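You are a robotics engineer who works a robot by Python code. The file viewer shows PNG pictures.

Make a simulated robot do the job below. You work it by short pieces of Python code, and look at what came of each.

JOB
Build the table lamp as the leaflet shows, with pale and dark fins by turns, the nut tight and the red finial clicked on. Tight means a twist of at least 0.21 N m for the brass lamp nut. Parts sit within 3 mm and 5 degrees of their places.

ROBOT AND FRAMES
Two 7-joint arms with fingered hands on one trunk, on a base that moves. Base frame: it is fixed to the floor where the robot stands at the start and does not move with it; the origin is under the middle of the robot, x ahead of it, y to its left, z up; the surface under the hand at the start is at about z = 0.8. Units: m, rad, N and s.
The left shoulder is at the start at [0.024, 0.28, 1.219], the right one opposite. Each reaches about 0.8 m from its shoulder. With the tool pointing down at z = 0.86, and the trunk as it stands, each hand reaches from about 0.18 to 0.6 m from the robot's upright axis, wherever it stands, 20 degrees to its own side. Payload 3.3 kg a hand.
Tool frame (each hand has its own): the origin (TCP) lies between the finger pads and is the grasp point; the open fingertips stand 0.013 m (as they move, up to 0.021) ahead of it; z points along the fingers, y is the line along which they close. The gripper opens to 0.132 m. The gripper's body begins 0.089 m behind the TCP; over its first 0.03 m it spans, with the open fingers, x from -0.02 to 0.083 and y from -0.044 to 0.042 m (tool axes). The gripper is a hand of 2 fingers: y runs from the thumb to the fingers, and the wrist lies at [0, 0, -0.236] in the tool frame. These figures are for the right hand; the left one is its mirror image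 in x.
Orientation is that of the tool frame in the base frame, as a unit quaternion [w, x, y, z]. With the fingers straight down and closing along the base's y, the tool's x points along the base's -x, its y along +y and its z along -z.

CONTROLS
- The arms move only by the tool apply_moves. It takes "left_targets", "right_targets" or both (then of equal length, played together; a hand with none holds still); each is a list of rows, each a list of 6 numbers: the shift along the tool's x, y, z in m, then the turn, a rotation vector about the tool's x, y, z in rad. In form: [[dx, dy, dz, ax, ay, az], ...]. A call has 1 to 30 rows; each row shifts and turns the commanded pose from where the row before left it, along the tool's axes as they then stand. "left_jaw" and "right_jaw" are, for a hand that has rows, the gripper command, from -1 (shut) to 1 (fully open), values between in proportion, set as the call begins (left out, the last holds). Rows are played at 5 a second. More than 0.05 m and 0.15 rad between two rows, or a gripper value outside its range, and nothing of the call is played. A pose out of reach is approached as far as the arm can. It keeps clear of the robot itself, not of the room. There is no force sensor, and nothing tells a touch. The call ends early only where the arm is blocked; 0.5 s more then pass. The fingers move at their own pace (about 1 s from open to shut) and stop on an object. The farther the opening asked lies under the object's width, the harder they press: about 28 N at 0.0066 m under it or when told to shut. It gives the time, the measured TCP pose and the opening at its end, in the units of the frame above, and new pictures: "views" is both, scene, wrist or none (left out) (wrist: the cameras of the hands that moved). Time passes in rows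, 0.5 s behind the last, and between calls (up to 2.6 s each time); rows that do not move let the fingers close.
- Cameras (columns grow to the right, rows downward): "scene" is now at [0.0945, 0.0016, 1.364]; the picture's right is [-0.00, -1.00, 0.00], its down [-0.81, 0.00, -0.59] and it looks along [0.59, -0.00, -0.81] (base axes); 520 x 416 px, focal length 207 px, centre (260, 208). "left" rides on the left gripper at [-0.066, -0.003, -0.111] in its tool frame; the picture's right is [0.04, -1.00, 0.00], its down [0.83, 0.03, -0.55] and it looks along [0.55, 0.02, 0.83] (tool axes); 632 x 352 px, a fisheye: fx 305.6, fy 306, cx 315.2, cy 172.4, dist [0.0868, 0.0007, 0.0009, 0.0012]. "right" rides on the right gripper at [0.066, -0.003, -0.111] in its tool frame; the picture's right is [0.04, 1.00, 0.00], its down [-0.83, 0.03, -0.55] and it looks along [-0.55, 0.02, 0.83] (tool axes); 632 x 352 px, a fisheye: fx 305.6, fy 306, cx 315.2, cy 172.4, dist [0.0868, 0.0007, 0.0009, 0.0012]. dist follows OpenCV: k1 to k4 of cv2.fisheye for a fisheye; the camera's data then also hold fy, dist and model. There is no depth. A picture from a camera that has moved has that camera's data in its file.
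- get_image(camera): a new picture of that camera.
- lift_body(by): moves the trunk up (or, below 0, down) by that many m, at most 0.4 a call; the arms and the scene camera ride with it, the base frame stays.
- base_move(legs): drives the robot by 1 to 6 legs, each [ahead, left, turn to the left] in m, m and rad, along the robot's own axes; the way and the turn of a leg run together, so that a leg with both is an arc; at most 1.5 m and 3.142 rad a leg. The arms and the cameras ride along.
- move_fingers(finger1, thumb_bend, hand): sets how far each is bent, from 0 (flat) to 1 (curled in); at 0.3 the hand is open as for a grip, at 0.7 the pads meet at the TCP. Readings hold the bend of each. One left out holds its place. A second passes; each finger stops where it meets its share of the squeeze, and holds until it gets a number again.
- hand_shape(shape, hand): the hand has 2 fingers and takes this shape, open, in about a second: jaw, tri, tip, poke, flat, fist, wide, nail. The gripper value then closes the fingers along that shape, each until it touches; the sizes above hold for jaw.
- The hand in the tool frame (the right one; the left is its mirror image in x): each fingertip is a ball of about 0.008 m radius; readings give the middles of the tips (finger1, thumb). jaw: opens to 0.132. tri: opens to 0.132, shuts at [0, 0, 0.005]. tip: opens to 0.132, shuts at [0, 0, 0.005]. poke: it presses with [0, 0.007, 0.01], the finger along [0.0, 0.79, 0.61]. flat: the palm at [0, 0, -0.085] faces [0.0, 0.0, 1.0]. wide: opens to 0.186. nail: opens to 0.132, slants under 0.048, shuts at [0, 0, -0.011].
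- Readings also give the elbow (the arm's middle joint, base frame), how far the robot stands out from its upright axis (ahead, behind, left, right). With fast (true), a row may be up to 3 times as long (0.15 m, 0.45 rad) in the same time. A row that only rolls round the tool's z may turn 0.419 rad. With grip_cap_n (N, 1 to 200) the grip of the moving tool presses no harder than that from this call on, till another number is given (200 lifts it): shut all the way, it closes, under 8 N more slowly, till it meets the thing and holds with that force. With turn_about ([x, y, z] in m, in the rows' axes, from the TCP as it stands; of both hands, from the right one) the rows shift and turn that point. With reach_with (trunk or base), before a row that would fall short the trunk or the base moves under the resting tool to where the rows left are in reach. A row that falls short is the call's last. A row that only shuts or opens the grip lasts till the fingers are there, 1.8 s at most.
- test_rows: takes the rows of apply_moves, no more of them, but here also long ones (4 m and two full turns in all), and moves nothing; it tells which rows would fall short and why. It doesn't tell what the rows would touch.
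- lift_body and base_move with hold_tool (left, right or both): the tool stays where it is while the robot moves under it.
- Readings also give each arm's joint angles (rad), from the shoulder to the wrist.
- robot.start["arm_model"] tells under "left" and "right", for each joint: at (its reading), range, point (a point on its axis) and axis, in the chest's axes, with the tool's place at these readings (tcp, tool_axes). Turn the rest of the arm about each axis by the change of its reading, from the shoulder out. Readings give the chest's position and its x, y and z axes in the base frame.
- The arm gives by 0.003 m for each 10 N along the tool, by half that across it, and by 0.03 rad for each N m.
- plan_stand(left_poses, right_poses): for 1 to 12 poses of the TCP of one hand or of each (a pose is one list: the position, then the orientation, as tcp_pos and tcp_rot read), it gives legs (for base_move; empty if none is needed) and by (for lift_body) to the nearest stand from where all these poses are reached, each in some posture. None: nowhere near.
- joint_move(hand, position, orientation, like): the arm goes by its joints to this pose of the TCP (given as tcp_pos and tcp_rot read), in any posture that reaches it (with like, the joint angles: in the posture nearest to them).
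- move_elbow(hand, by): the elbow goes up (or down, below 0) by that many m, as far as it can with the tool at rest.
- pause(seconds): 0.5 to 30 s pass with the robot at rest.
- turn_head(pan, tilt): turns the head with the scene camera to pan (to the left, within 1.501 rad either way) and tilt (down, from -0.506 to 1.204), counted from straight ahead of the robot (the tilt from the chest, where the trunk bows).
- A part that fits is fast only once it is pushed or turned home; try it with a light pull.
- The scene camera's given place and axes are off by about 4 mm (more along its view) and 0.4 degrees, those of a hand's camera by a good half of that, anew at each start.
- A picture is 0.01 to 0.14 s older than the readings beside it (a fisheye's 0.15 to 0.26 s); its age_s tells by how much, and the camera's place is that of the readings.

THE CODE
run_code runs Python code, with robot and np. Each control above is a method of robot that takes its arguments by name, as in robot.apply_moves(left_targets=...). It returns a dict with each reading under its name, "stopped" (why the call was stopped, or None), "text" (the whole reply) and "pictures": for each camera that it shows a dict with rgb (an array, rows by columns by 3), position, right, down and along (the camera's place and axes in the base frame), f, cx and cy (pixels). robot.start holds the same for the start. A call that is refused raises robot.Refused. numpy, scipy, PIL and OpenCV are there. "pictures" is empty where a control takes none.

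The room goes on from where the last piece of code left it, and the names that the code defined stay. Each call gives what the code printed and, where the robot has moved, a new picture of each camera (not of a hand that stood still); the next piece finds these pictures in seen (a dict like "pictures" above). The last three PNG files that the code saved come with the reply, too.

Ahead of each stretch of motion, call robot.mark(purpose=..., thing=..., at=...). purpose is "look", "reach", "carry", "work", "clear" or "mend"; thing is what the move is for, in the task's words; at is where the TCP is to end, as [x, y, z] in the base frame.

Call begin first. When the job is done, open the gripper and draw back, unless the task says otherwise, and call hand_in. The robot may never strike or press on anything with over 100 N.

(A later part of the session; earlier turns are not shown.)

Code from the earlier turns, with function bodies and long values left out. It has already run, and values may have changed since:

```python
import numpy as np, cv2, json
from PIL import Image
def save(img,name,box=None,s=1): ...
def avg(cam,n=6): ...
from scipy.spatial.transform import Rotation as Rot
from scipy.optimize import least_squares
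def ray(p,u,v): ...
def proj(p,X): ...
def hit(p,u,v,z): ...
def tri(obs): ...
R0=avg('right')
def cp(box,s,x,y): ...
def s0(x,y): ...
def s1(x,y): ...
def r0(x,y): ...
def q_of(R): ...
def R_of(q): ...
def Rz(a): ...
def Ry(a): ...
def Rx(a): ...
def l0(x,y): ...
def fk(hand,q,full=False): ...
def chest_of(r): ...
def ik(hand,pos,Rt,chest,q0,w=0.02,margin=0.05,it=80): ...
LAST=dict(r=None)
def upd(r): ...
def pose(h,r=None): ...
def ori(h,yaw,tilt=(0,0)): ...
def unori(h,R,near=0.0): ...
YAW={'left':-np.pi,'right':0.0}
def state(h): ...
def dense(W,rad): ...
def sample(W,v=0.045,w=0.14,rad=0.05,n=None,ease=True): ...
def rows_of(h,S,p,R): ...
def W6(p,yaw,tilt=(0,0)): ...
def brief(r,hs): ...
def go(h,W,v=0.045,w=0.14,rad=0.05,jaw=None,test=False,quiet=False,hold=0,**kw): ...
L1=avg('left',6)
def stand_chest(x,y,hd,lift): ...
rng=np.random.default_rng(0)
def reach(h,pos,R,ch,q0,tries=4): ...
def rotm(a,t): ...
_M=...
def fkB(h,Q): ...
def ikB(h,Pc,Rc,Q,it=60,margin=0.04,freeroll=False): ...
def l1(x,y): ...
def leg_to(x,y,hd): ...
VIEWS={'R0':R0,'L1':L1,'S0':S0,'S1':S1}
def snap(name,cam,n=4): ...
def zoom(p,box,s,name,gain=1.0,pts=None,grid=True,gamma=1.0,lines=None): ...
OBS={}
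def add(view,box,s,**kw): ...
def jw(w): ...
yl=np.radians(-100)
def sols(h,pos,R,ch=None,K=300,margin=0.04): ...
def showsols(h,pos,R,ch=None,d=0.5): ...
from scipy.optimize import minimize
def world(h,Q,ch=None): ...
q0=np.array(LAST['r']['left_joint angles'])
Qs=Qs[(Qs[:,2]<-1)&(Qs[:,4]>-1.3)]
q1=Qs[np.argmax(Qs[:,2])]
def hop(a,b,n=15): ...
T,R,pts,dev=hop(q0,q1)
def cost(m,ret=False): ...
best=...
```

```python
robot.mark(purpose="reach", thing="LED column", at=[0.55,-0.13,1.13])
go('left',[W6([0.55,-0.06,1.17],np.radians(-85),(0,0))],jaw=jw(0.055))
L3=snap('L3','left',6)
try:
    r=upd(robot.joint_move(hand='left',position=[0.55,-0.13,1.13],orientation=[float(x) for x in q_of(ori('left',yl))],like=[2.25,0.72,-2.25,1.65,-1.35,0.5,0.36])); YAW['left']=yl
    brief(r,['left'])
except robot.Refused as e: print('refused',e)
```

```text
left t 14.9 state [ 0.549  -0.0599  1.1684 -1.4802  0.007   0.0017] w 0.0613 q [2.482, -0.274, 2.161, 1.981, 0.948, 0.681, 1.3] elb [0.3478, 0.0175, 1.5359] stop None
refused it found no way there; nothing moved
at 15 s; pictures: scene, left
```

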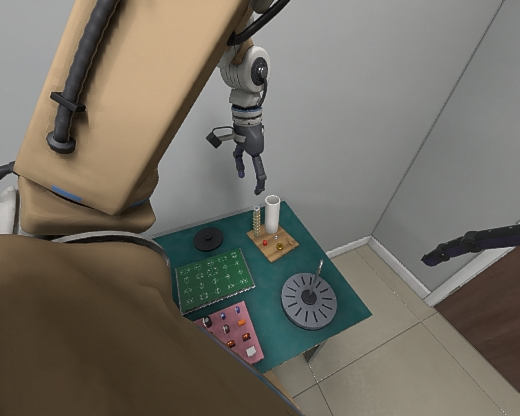

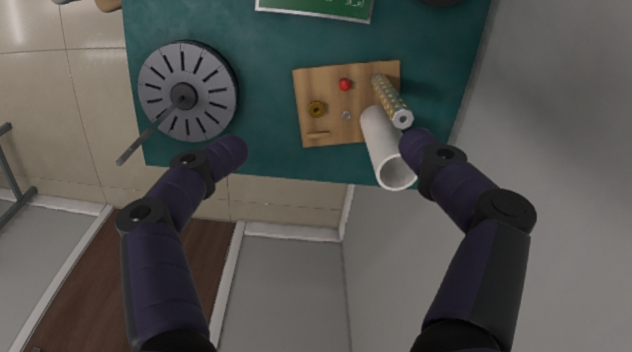

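```python
q0=np.array(LAST['r']['left_joint angles'])
Qs,_=sols('left',[0.645,-0.126,1.07],ori('left',yl))
Qs=Qs[(Qs[:,2]<-1)&(Qs[:,4]>-1.38)&(Qs[:,0]>0)]; q1=Qs[np.argmax(Qs[:,2])]; print(q1)
rgL=_M['left']['rg']; ss=np.linspace(0,1,11)
def costB(M,ret=False):  # M: N,k,7
    N,k,_=M.shape; A=np.concatenate([np.tile(q0,(N,1,1)),M,np.tile(q1,(N,1,1))],1)
    Q=A[:,:-1,None]+(A[:,1:]-A[:,:-1])[:,:,None]*ss[None,None,:,None]
    T,R,pts=world('left',Q.reshape(-1,7)); T=T.reshape(N,k+1,-1,3); pts=pts.reshape(N,k+1,-1,7,3)
    d=T[:,:,-1]-T[:,:,0]; rel=T-T[:,:,:1]
    s=np.clip(np.einsum('nkti,nki->nkt',rel,d)/((d*d).sum(-1)[...,None]+1e-9),0,1)
    dev=np.linalg.norm(rel-s[...,None]*d[:,:,None],axis=-1).max(-1)
    sink=np.minimum(T[:,:,0,2],T[:,:,-1,2])-T[...,2].min(-1)
    Ln=np.linalg.norm(np.diff(T,axis=2),axis=-1).sum((1,2))
    dq=np.abs(np.diff(A,axis=1)); 
    pen=np.maximum(0,dev-0.17).sum(1)+np.maximum(0,sink-0.035).sum(1)+np.maximum(0,T[...,0].max((1,2))-0.68)+np.maximum(0,pts[...,3:,0].max((1,2,3))-0.68)+np.maximum(0,1.14-pts[...,3:,2].min((1,2,3)))+np.maximum(0,1.07-T[...,2].min((1,2)))+np.maximum(0,0.42-T[...,0].min((1,2)))+np.maximum(0,0.05-M[:,:,1]).sum(1)*0.3+np.maximum(0,M[:,:,3]-2.2).sum(1)
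    c=Ln+0.15*dq.max(-1).sum(1)+0.03*dq.sum((1,2))+30*pen
    return (c,Ln,dev,sink,pen,T,pts) if ret else c
def cem(k,seed):
    g=np.random.default_rng(seed)
    mu=np.array([q0+(q1-q0)*(i+1)/(k+1) for i in range(k)]); mu[:,0]=g.uniform(0.6,1.6); mu[:,3]=g.uniform(0.2,1.5); mu[:,5]=g.uniform(-1.5,0)
    mu=mu.ravel(); Cv=np.eye(7*k)*0.5**2
    for it in range(70):
        X=g.multivariate_normal(mu,Cv,300).reshape(-1,k,7); X=np.clip(X,rgL[:,0]+0.1,rgL[:,1]-0.1); c=costB(X); E=X[np.argsort(c)[:40]].reshape(40,-1)
        Cv=0.6*Cv+0.4*((E-mu).T@(E-mu)/40)+1e-7*np.eye(7*k); mu=E.mean(0)
    return mu.reshape(k,7)
res={}
for k in (1,2):
    for seed in range(4):
        M=cem(k,seed); c,Ln,dev,sink,pen,T,pts=costB(M[None],True); res[k,seed]=M
        print(k,seed,c,Ln,dev[0],pen); print(np.round(M,2),T[0,1:,0])
```

```text
[ 2.0307  0.8265 -2.2277  1.2504 -1.3705  0.3844 -0.0819]
1 0 [9.3322] [2.4267] [0.1701 0.2601] [0.1881]
[[ 2.57  0.05 -0.09  0.14  1.35 -1.31  0.94]] [[ 0.6359 -0.1748  1.6739]]
1 1 [9.3323] [2.427] [0.1701 0.2602] [0.188]
[[ 2.57  0.05 -0.09  0.14  1.35 -1.32  0.5 ]] [[ 0.6357 -0.1745  1.674 ]]
1 2 [9.3323] [2.4267] [0.17   0.2601] [0.188]
[[ 2.57  0.05 -0.09  0.14  1.35 -1.32  0.35]] [[ 0.6358 -0.1747  1.6739]]
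1 3 [9.3326] [2.4272] [0.1701 0.2602] [0.188]
[[ 2.57  0.05 -0.09  0.14  1.35 -1.32  0.6 ]] [[ 0.6356 -0.1744  1.6742]]
2 0 [2.4797] [0.821] [0.1386 0.0027 0.0828] [0.]
[[ 1.29  0.05  1.49  0.84  1.37 -1.87  0.85]
 [ 1.29  0.07 -1.1   0.8  -1.23 -1.85  0.43]] [[ 0.5431 -0.342   1.1452]
 [ 0.5524 -0.3374  1.1367]]
2 1 [2.4796] [0.8216] [0.1389 0.0027 0.0826] [0.]
[[ 1.29  0.05  1.48  0.84  1.37 -1.87  1.15]
 [ 1.28  0.07 -1.1   0.8  -1.22 -1.85  0.22]] [[ 0.5433 -0.3418  1.1446]
 [ 0.5532 -0.3369  1.1363]]
2 2 [2.4796] [0.8215] [0.1389 0.0027 0.0828] [0.]
[[ 1.29  0.05  1.49  0.84  1.37 -1.87  1.01]
 [ 1.28  0.07 -1.1   0.8  -1.22 -1.85  0.69]] [[ 0.5431 -0.3419  1.1448]
 [ 0.5522 -0.3373  1.1364]]
2 3 [2.6554] [1.4762] [0.1698 0.1461 0.1325] [0.]
[[ 1.07  0.05  0.81  1.13  1.36  1.77  1.22]
 [ 1.08  0.62 -0.87  0.55 -0.32  1.74  0.67]] [[ 0.6505  0.0365  1.3962]
 [ 0.4961 -0.2594  1.2767]]
at 15 s; pictures: none, as the robot has not moved
```

```python
M=res[2,0].copy(); M[0,6]=1.0; M[1,6]=0.3; M[:,5]=-1.83
def jmove(h,q,pos=None,R=None):
    T,Rr,pts=world(h,q)
    pos=T[0] if pos is None else pos; R=Rr[0] if R is None else R
    R=Rot.from_matrix(R).as_matrix()
    r=upd(robot.joint_move(hand=h,position=[float(x) for x in pos],orientation=[float(x) for x in q_of(R)],like=[float(x) for x in q]))
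    brief(r,[h]); return r
robot.mark(purpose="reach", thing="LED column", at=[0.645,-0.126,1.07])
try:
    jmove('left',M[0]); jmove('left',M[1]); YAW['left']=yl; jmove('left',q1,[0.645,-0.126,1.07],ori('left',yl))
    L4=snap('L4','left',6)
except robot.Refused as e: print('refused',e)
```

```text
left t 18.7 state [ 0.5441 -0.3424  1.1341 -2.6754 -1.3902  0.6875] w 0.0546 q [1.255, -0.038, 1.447, 1.011, 1.189, -1.895, 1.204] elb [0.4442, -0.0489, 1.2338] stop None
left t 22.4 state [ 0.5517 -0.3397  1.1345 -1.1586 -0.3775 -1.2358] w 0.0549 q [1.258, 0.093, -1.051, 0.864, -1.194, -1.887, 0.239] elb [0.4276, -0.0577, 1.2398] stop None
left t 25.6 state [ 0.6447 -0.1249  1.0703 -1.7421 -0.0015 -0.0013] w 0.0549 q [2.014, 0.855, -2.143, 1.276, -1.428, 0.332, -0.079] elb [0.5998, 0.0784, 1.3933] stop None
at 26 s; pictures: scene, left
```

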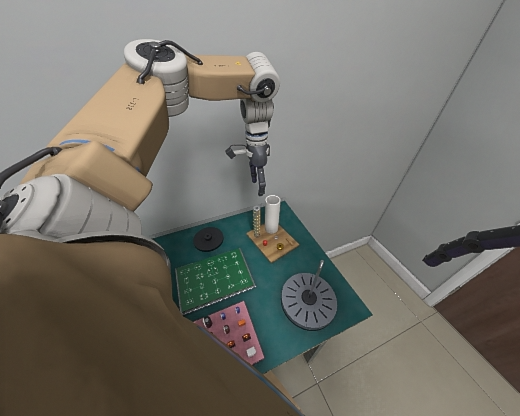

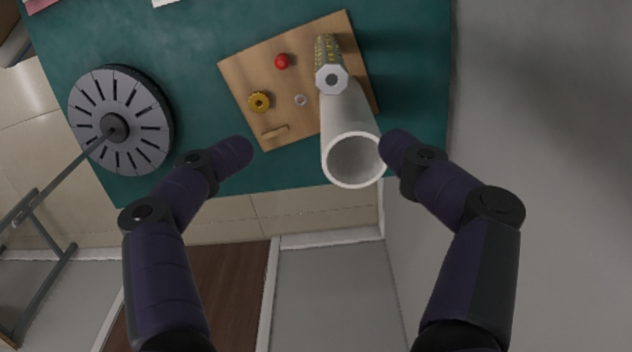

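```python
zoom(L4,(210,0,410,200),6,'a.png',1.3)
zoom(L3,(280,50,430,200),7,'b.png',1.3)
a=zoom(L4,(50,50,190,190),6,None,1.5); b=zoom(L3,(110,35,250,175),6,None,1.5)
Image.fromarray(np.hstack([a,b])).save('c.png')
print(L4['tcp'],L4['position'],L4['along'])
```

```text
(array([ 0.6447, -0.1249,  1.0703]), array([[-0.1705, -0.9854,  0.0013],
       [-0.9854,  0.1705, -0.0015],
       [ 0.0013, -0.0015, -1.    ]])) [ 0.6583 -0.0605  1.1821] [-0.116  -0.5423 -0.8321]
at 26 s; pictures: a.png, b.png, c.png
```

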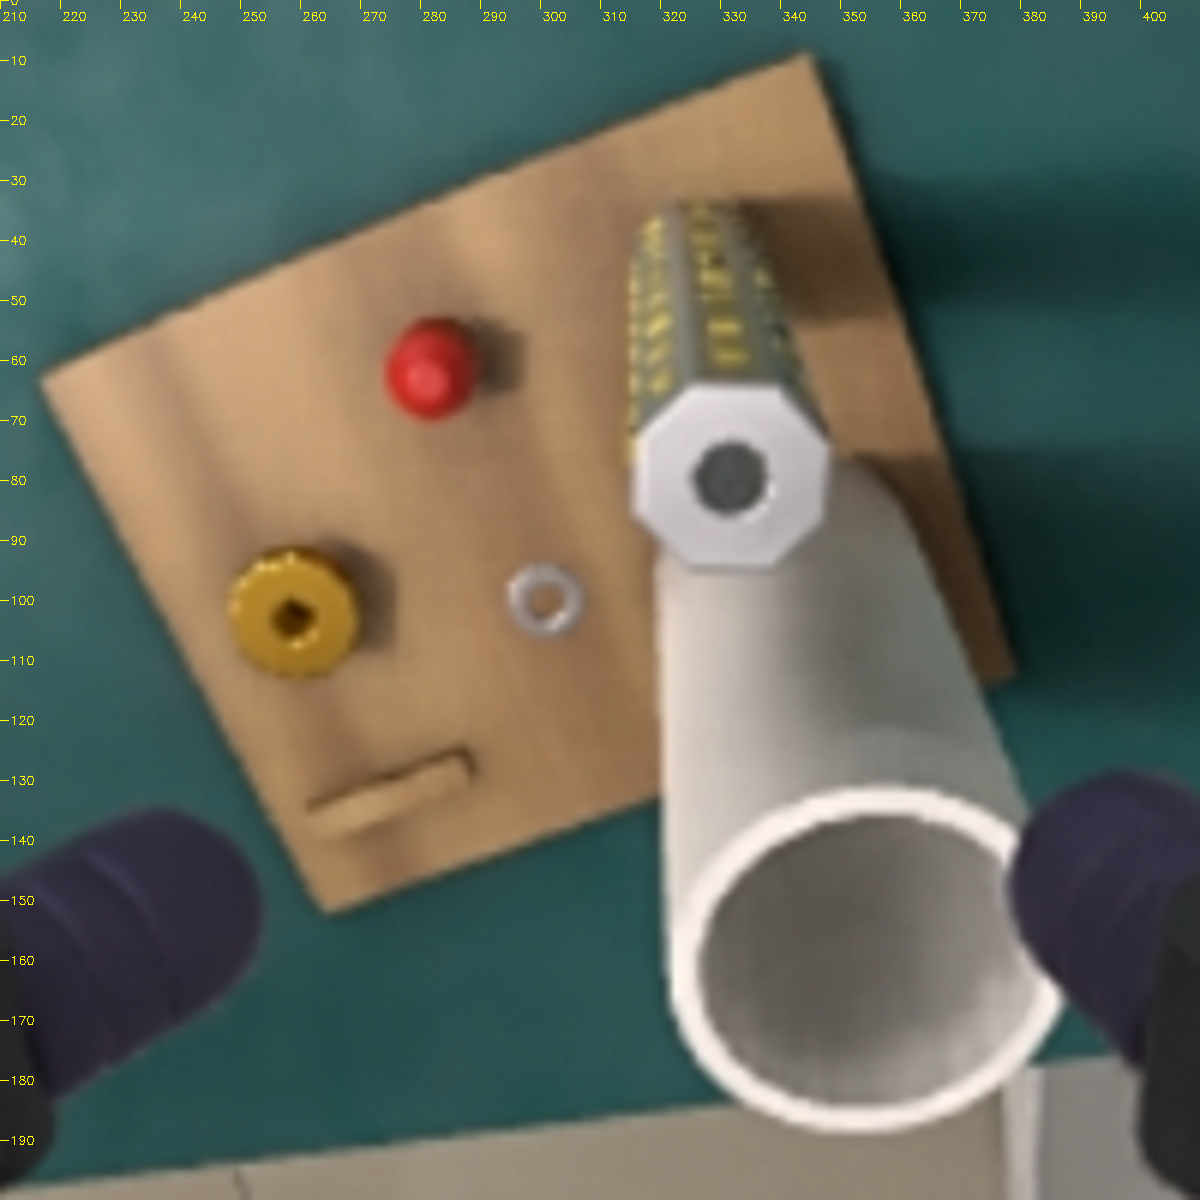

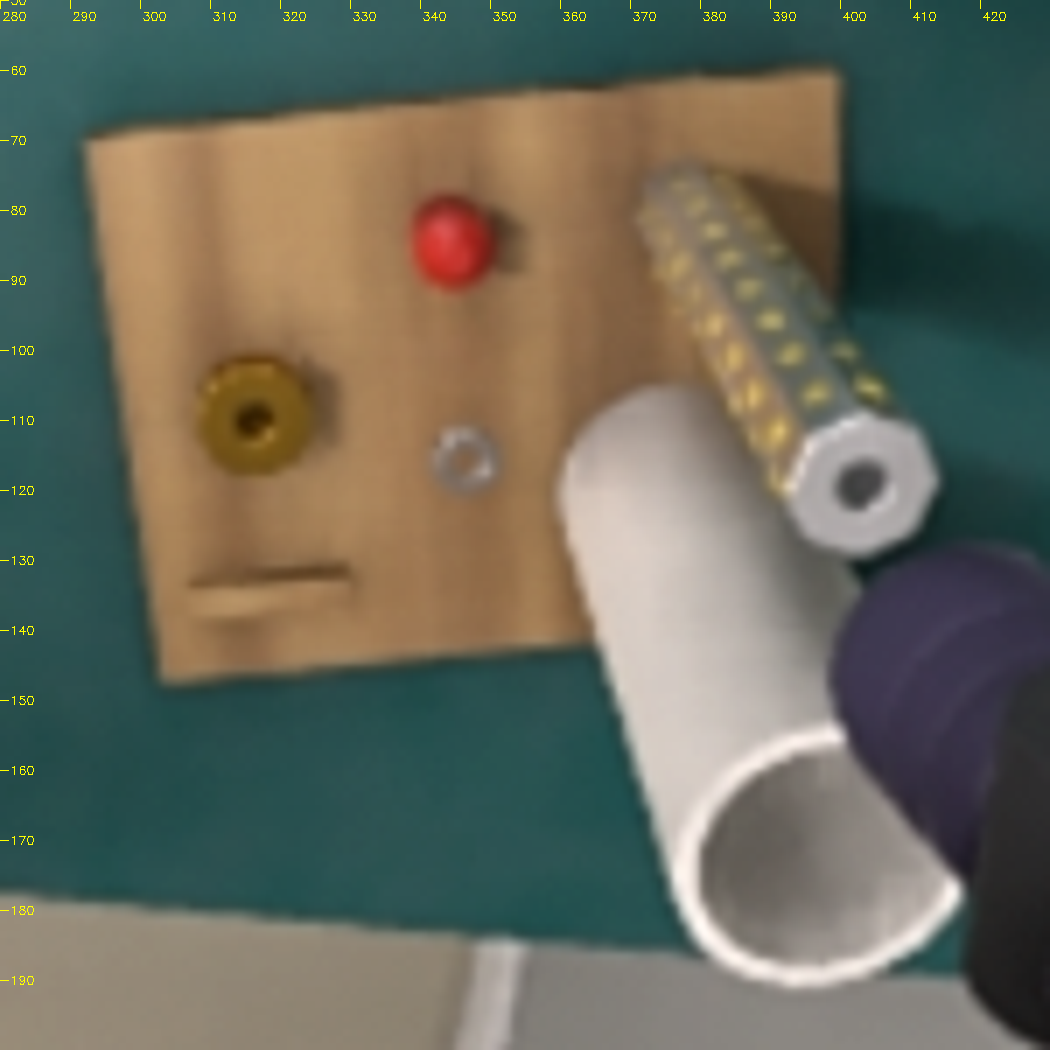

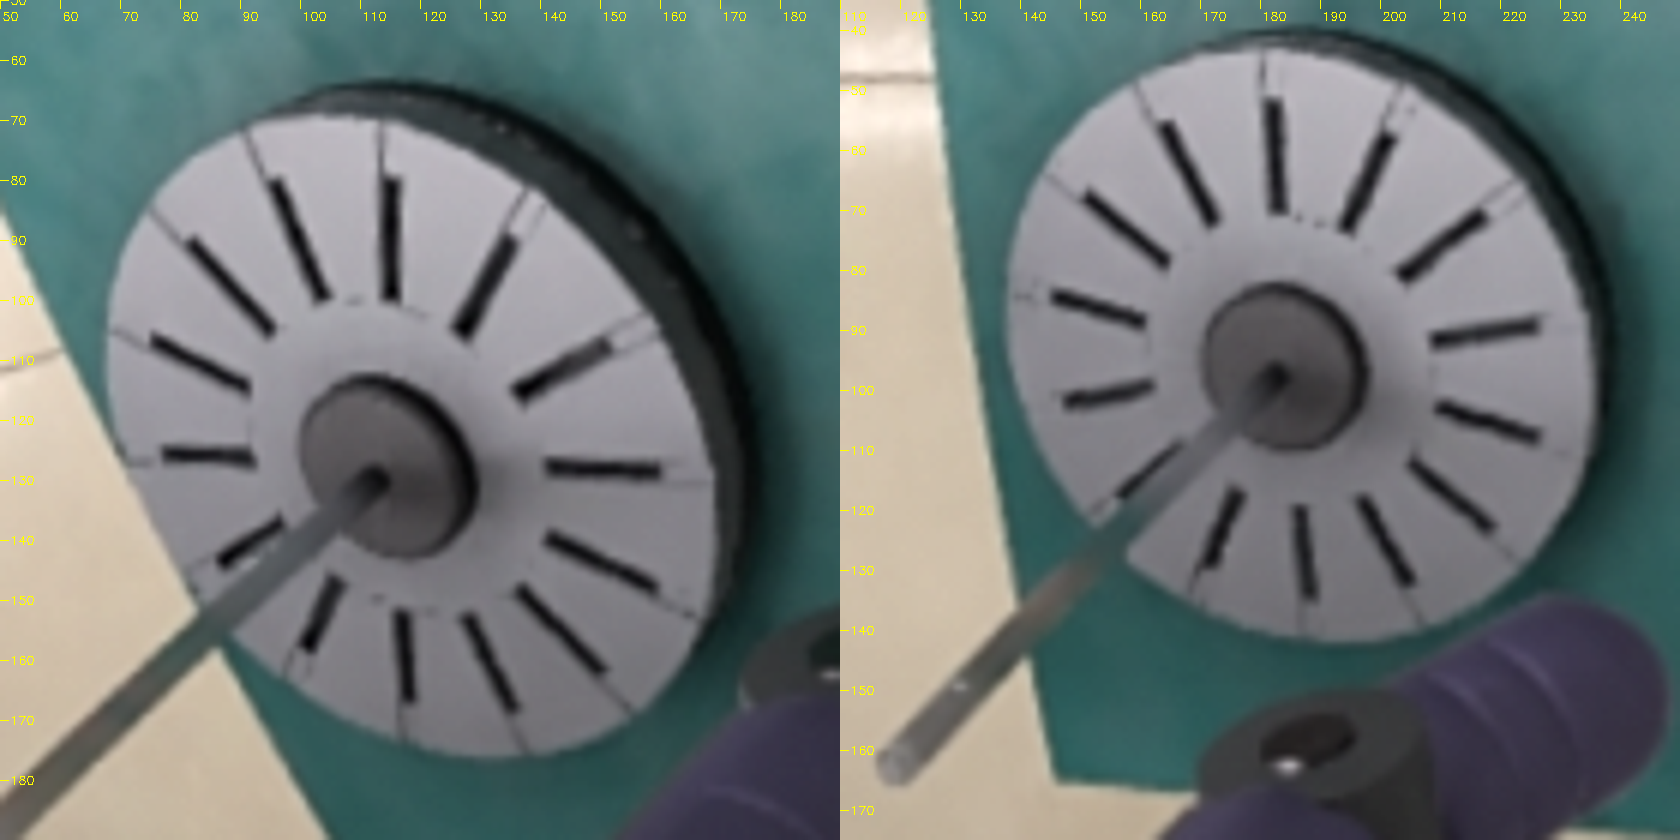

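```python
from scipy.ndimage import map_coordinates, gaussian_filter
add('L4',(210,0),6,ledtop=(730,479),nut=(293,618),finial=(426,381),washer=(545,600),tubetop=(867,958),b1=(41,381),b2=(325,914),b3=(808,52),b4=(1017,677))
add('L3',(280,50),7,ledtop=(861,484),nut=(254,422),washer=(465,460),b1=(86,140),b2=(162,685),b3=(838,69))
add('L3',(110,35),6,rodtop=(897-840,765),rodfoot=(1276-840,376)); add('L4',(50,50),6,rodfoot=(375,480))
for n in ('L0',): pass
R0['cam']='right'; R0['tcp']=(np.array([0.3441,-0.0439,1.1444]),R_of([-0.001,0,1,-0.002])); L1['cam']='left'; L1['tcp']=(np.array([0.2832,0.509,1.0472]),R_of([0.003,0.988,0.023,0.152]))
CAL={'left':np.zeros(6),'right':np.zeros(6)}
def camR(p):
    M=np.array([p['right'],p['down'],p['along']]).T; U,_,Vt=np.linalg.svd(M); return U@Vt
def cal(p,c=None,d=None):
    if p.get('cam') not in CAL: return p
    c=CAL[p['cam']] if c is None else c
    if d is not None: c=c+d
    R=camR(p); Rn=R@Rot.from_rotvec(c[3:]).as_matrix(); q=dict(p); q['position']=np.array(p['position'])+R@c[:3]
    q['right'],q['down'],q['along']=Rn.T; return q
def gray(p): return p['rgb'].astype(float).mean(2)
def samp(g,uv): return map_coordinates(g,[uv[...,1]-0.5,uv[...,0]-0.5],order=1,mode='nearest')
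LAMP=dict(c=np.array([0.3453,-0.1588]),z=0.824,ph=0.0,r0=0.043,r1=0.072)
def slot_dir(k,ph=None):
    a=(LAMP['ph'] if ph is None else ph)+k*2*np.pi/14; return np.array([np.cos(a),np.sin(a),0])
# rectified top view of the base plane
def rect(p,z,c,half=0.1,res=0.00025):
    xs=np.arange(-half,half,res); X,Y=np.meshgrid(-xs,-xs,indexing='ij')
    uv=proj(p,np.c_[X.ravel()+c[0],Y.ravel()+c[1],np.full(X.size,z)]).reshape(*X.shape,2)
    return np.stack([samp(p['rgb'][...,i].astype(float),uv) for i in range(3)],-1)
def polar(p,z,c):
    an=np.radians(np.arange(0,360,0.25)); rr=np.arange(0.05,0.066,0.001)
    X=np.stack([c[0]+rr[:,None]*np.cos(an),c[1]+rr[:,None]*np.sin(an),np.full((len(rr),len(an)),z)],-1)
    g=samp(gray(p),proj(p,X.reshape(-1,3))).reshape(len(rr),-1).mean(0); return np.degrees(np.angle(-(g*np.exp(14j*an)).sum())/14)
for v in ('L2','L3','L4','R2','R0'): print(v,polar(VIEWS[v],0.824,LAMP['c']))
Image.fromarray(np.clip(np.vstack([np.hstack([rect(VIEWS[v],0.824,LAMP['c'],res=0.0004) for v in vs]) for vs in (('L2','L3','L4'),('R2','R0','S2'))])*1.3,0,255).astype(np.uint8)).save('a.png')
```

```text
L2 8.51703013136908
L3 9.506002941742992
L4 8.901497309492283
R2 9.133959025422403
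R0 9.250084639245669
at 26 s; pictures: a.png
```

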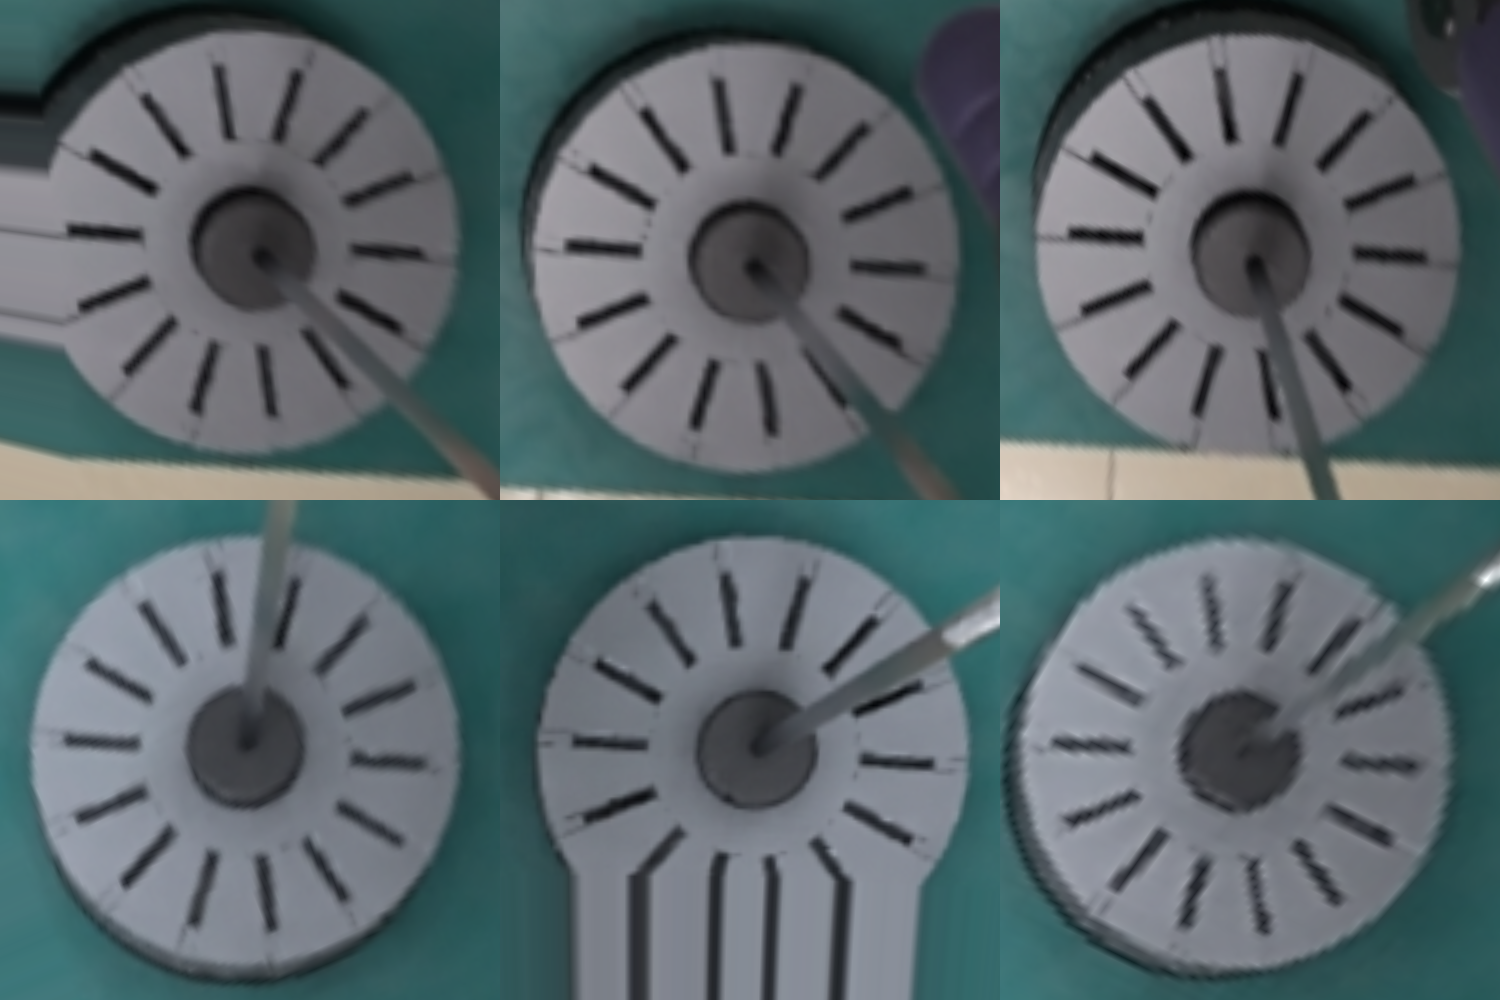

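```python
LAMP['ph']=np.radians(9.1)
def measure_slots(name,skip=(),show=False,search=0.010):
    p=cal(VIEWS[name]); g=gray(p); z=LAMP['z']; rm=(LAMP['r0']+LAMP['r1'])/2
    # coarse shift
    rr=np.linspace(LAMP['r0']+0.002,LAMP['r1']-0.002,8); best=None
    base=np.array([slot_dir(k)*r for k in range(14) for r in rr]); off=np.array([slot_dir(k+0.5)*r for k in range(14) for r in rr])
    for dx in np.arange(-search,search+1e-6,0.001):
        for dy in np.arange(-search,search+1e-6,0.001):
            c=np.array([LAMP['c'][0]+dx,LAMP['c'][1]+dy,z]); s=np.mean(samp(g,proj(p,base+c)))-np.mean(samp(g,proj(p,off+c)))
            if best is None or s<best[0]: best=(s,c)
    c=best[1]; out={}
    for k in range(14):
        if k in skip: continue
        d=slot_dir(k); t=np.array([-d[1],d[0],0]); a,b=np.meshgrid(np.arange(-0.020,0.0201,0.0004),np.arange(-0.0056,0.00561,0.0002),indexing='ij')
        X=c+d*(rm+a[...,None])+t*b[...,None]; uv=proj(p,X.reshape(-1,3)).reshape(*a.shape,2)
        if uv.min()<1 or uv[...,0].max()>631 or uv[...,1].max()>351: continue
        I=samp(g,uv); bg=np.median(np.r_[I[:,:4].ravel(),I[:,-4:].ravel()])
        edge=np.r_[I[:,0],I[:,-1]]
        if edge.min()<0.78*bg or edge.max()>1.25*bg: continue
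        w=np.clip((0.8*bg-I)/(0.3*bg),0,1)
        if w.sum()*0.0004*0.0002<5e-5: continue
        ca=(w*a).sum()/w.sum(); cb=(w*b).sum()/w.sum()
        out[k]=proj(p,c+d*(rm+ca)+t*cb)[0]
    SLOT[name]=out; return c,sorted(out)
SLOT={}
for v in ('L2','L3','L4','R2','R0'): print(v,measure_slots(v))
PT={}
def BA(views=None,sp=0.0004,sr=0.0015,verbose=True,px=0.35):
    views=views or [v for v in VIEWS if VIEWS[v].get('cam') in CAL and (v in SLOT or any(v in o for o in OBS.values()))]
    keys=[k for k,o in OBS.items() if sum(v in views for v in o)>=2]
    X0=np.array([tri([(cal(VIEWS[v]),*uv) for v,uv in OBS[k].items() if v in views])[0] for k in keys])
    x0=np.r_[CAL['left'],CAL['right'],LAMP['c'],LAMP['z'],LAMP['ph'],(LAMP['r0']+LAMP['r1'])/2,np.zeros(6*len(views)),X0.ravel()]
    def f(x,det=False):
        res=[x[0:3]/0.002,x[3:6]/0.004,x[6:9]/0.002,x[9:12]/0.004]; D=x[17:17+6*len(views)].reshape(-1,6); X=x[17+6*len(views):].reshape(-1,3); info={}
        for i,v in enumerate(views):
            p=cal(VIEWS[v],x[0:6] if VIEWS[v]['cam']=='left' else x[6:12],D[i]); res+=[D[i,:3]/sp,D[i,3:]/sr]; e=[]
            if SLOT.get(v):
                ks=list(SLOT[v]); e.append((proj(p,np.array([np.r_[x[12:14],x[14]]+slot_dir(k,x[15])*x[16] for k in ks]))-np.array([SLOT[v][k] for k in ks])).ravel())
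            js=[j for j,k in enumerate(keys) if v in OBS[k]]
            if js: e.append((proj(p,X[js])-np.array([OBS[keys[j]][v] for j in js])).ravel())
            e=np.concatenate(e) if e else np.zeros(0); res.append(e/px); info[v]=(np.sqrt(np.mean(e**2)) if len(e) else 0,D[i])
        return info if det else np.concatenate(res)
    o=least_squares(f,x0,x_scale=0.001,loss='soft_l1',f_scale=2.0); x=o.x
    sd=np.sqrt(np.diag(np.linalg.inv(o.jac.T@o.jac)))
    CAL['left']=x[:6];CAL['right']=x[6:12]; LAMP.update(c=x[12:14],z=x[14],ph=x[15],r0=x[16]-0.0145,r1=x[16]+0.0145)
    for k,X in zip(keys,x[17+6*len(views):].reshape(-1,3)): PT[k]=X
    info=f(x,True); DV.update({v:i[1] for v,i in info.items()})
    if verbose:
        print('calL',x[:6]*1e3,'+-',sd[:6]*1e3);print('calR',x[6:12]*1e3); print('lamp',x[12:17],np.degrees(x[15]),'+-',sd[12:17]*1e3)
        for v,i in info.items(): print(v,round(i[0],2),np.round(i[1]*1e3,1))
        for k in keys: print(k,PT[k])
DV={}
BA(views=['L2','L3','L4','R2','R0'],sp=0.001,sr=0.004)
for v in ('L2','L3','L4'):
    p=VIEWS[v]; t,R=p['tcp']; print(v,R.T@(p['position']-t),R.T@p['along'],R.T@p['right'])
```

```text
L2 (array([ 0.3483, -0.1568,  0.824 ]), [0, 1, 2, 5, 6, 7, 9, 10, 11, 12, 13])
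L3 (array([ 0.3423, -0.1568,  0.824 ]), [0, 1, 2, 4, 5, 6, 7, 9, 10, 11, 12, 13])
L4 (array([ 0.3473, -0.1578,  0.824 ]), [0, 1, 2, 3, 4, 5, 6, 8, 9, 10, 11, 12, 13])
R2 (array([ 0.3443, -0.1568,  0.824 ]), [0, 1, 2, 3, 4, 5, 6, 7, 8, 9, 10, 11, 12])
R0 (array([ 0.3443, -0.1598,  0.824 ]), [0, 1, 2, 3, 4, 9, 10, 12, 13])
calL [ 0.191   0.4695 -1.2024 -0.3672 -2.4121 -0.3148] +- [1.805  1.4411 1.6181 2.6386 2.9993 2.8122]
calR [ 2.0731  0.418   2.2777  1.7034 -1.3096  0.0616]
lamp [ 0.3441 -0.1569  0.8259  0.1544  0.0569] 8.84817246894934 +- [1.4916 1.6433 2.7666 3.1788 0.2853]
L2 0.17 [ 0.3  0.3 -0.1  1.8 -3.9 -3.2]
L3 0.14 [ 0.  -0.2  0.3 -1.5  4.3  2.8]
L4 0.18 [-0.3 -0.  -0.5 -0.7 -2.7  0. ]
R2 0.16 [ 0.   0.7  0.3  1.6 -1.   0.5]
R0 0.23 [ 0.4 -0.6  0.2  0.1 -0.3 -0.5]
rodtop [ 0.3448 -0.1574  1.0303]
rodfoot [ 0.3438 -0.157   0.8346]
ledtop [ 0.6555 -0.1267  0.9613]
nut [ 0.5584 -0.1787  0.8211]
finial [ 0.5997 -0.1352  0.8232]
washer [ 0.6095 -0.1911  0.8082]
tubetop [ 0.6615 -0.1958  0.9673]
b1 [ 0.5176 -0.1183  0.8065]
b2 [ 0.5393 -0.2556  0.8082]
b3 [ 0.6853 -0.0914  0.8056]
cap [0.7116 0.0539 0.8378]
L2 [-0.0668 -0.0032 -0.1111] [0.5529 0.0208 0.833 ] [ 0.0388 -0.9993 -0.0008]
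L3 [-0.0665 -0.0037 -0.1121] [0.5556 0.0232 0.8312] [ 0.041  -0.9992  0.0005]
L4 [-0.0656 -0.0026 -0.1119] [0.5531 0.0231 0.8328] [ 0.0415 -0.9991  0.0002]
at 26 s; pictures: none, as the robot has not moved
```

```python
X=hit(cal(L4),*OBS['ledtop']['L4'],0.9615); print(X)
robot.mark(purpose="reach", thing="LED column", at=[float(X[0]),float(X[1]),0.945])
go('left',[W6([X[0],X[1],1.0],yl),W6([X[0],X[1],0.945],yl)],v=0.025,jaw=jw(0.048))
L5=snap('L5','left',6)
print(LAST['r']['left_fingertips'])
t,R=pose('left'); zoom(L5,(220,20,440,240),5,'a.png',1.3,pts=proj(cal(L5),np.array([t,t+[0,0,0.0165]]+[t+R@f for f in LAST['r']['left_fingertips']])))
```

```text
[ 0.6563 -0.127   0.9615]
left t 27.3 state [ 0.6567 -0.1283  0.9453 -1.7449  0.0041 -0.0018] w 0.0473 q [1.705, 0.819, -2.203, 1.152, -1.107, 0.29, -0.07] elb [0.5986, 0.0595, 1.3312] stop None
[[0.0002, 0.0316, 0.0053], [0.0003, -0.0323, 0.0045]]
at 27 s; pictures: scene, left, a.png
```

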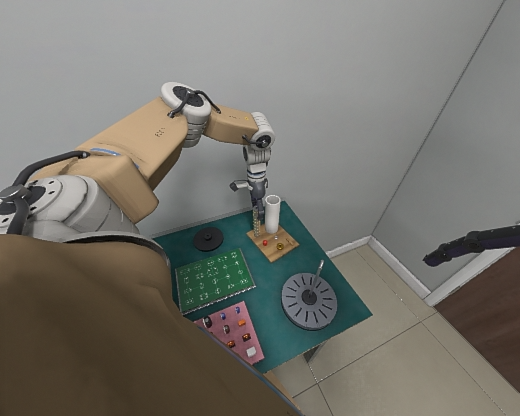

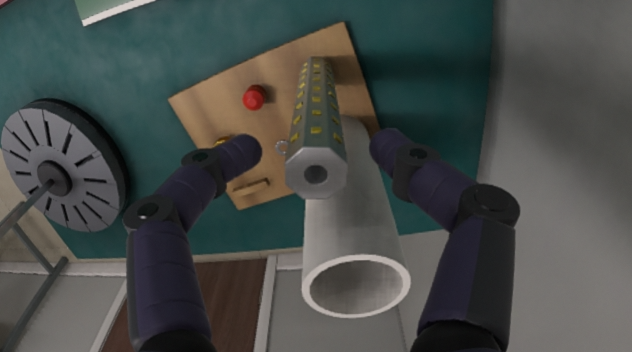

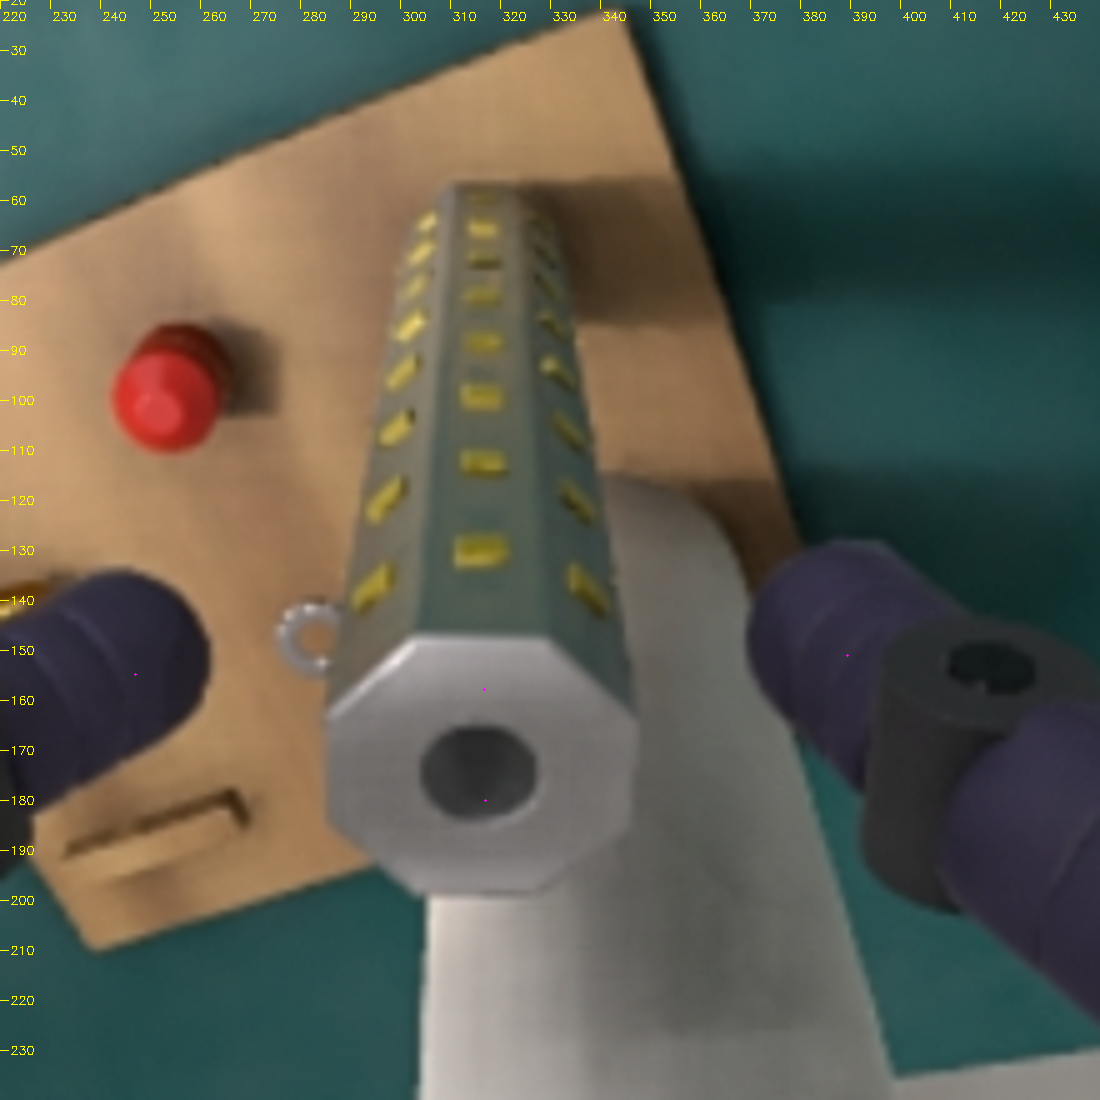

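```python
add('L5',(220,20),5,ledtop=(479,774),finial=(158,410),washer=(313,639),b2=(95,951),b3=(616,8))
def grip(h,jaw,cap=None,n=1):
    a={h+'_targets':[[0.0]*6]*n,h+'_jaw':float(jaw)}
    if cap: a['grip_cap_n']=cap
    r=upd(robot.apply_moves(**a)); brief(r,[h]); return r
grip('left',-1,15)
L6=snap('L6','left',4)
print(LAST['r']['left_fingertips'])
zoom(L6,(220,20,440,240),5,'a.png',1.3)
s=state('left')
path=[W6([s[0],s[1],1.0],yl),W6([0.55,-0.14,1.18],yl),W6([0.345,-0.157,1.18],yl)]
go('left',path+[W6([0.345,-0.157,0.97],yl)],test=True)
```

```text
left t 29.2 state [ 0.6566 -0.1281  0.9452 -1.7449  0.0013 -0.0015] w 0.0205 q [1.705, 0.82, -2.203, 1.155, -1.105, 0.286, -0.07] elb [0.5986, 0.0595, 1.3312] stop None
[[-0.0003, 0.018, 0.0042], [0.0003, -0.0171, 0.0043]]
16 rows every row is in reach
left fingertips at the last pose, as now bent (base frame): [[0.327, -0.152, 0.965], [0.362, -0.159, 0.966]]
at 29 s; pictures: scene, left, a.png
```

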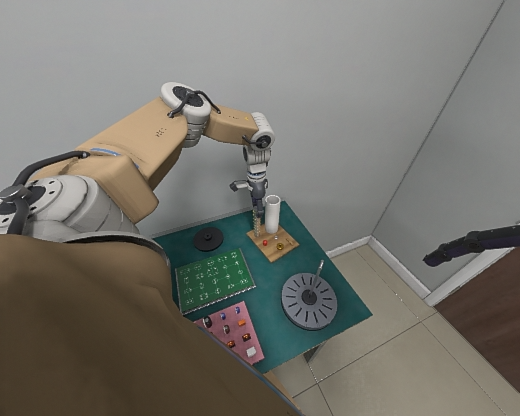

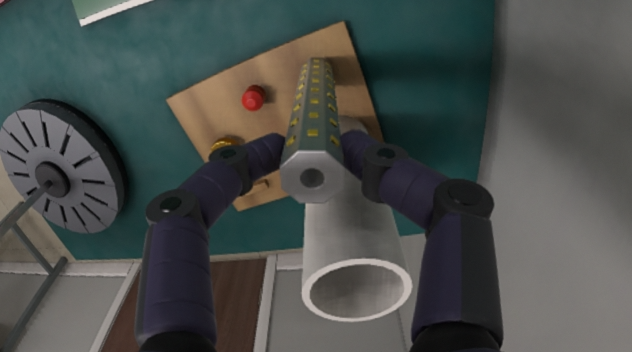

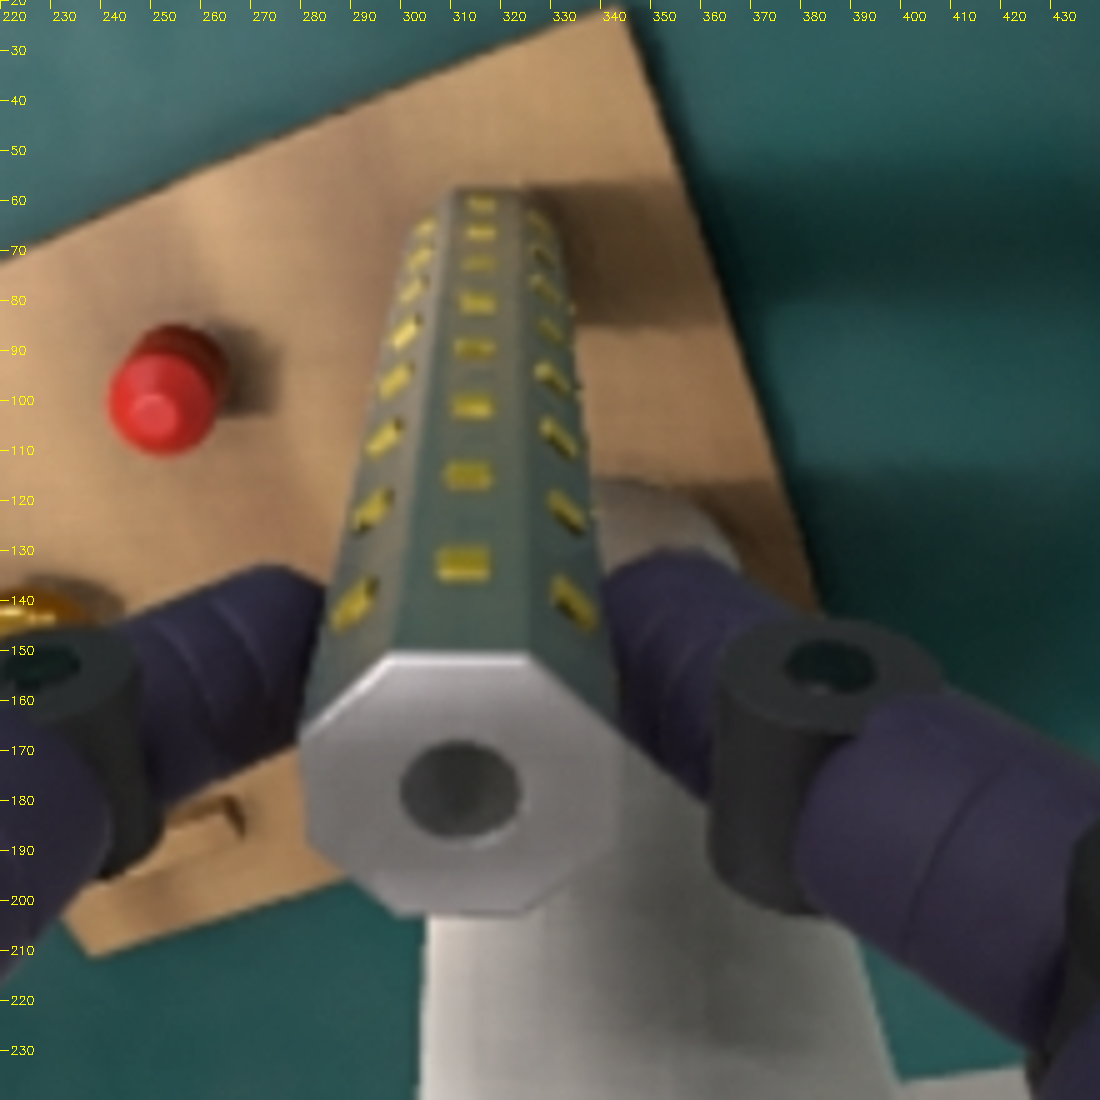

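```python
robot.mark(purpose="carry", thing="LED column", at=[0.345,-0.157,0.97])
go('left',path,v=0.035)
L7=snap('L7','left',6); R7=snap('R7','right',6)
a=zoom(L7,(260,10,380,210),6,None,1.3); b=zoom(R7,(450,20,632,220),6,None)
Image.fromarray(np.hstack([a,b])).save('a.png')
```

```text
left t 32.7 state [ 0.3449 -0.1561  1.1808 -1.7449  0.0039 -0.0046] w 0.0195 q [2.335, 0.298, -2.018, 1.754, -1.251, 0.67, 0.956] elb [0.4681, 0.0261, 1.5068] stop None
at 33 s; pictures: scene, left, a.png
```

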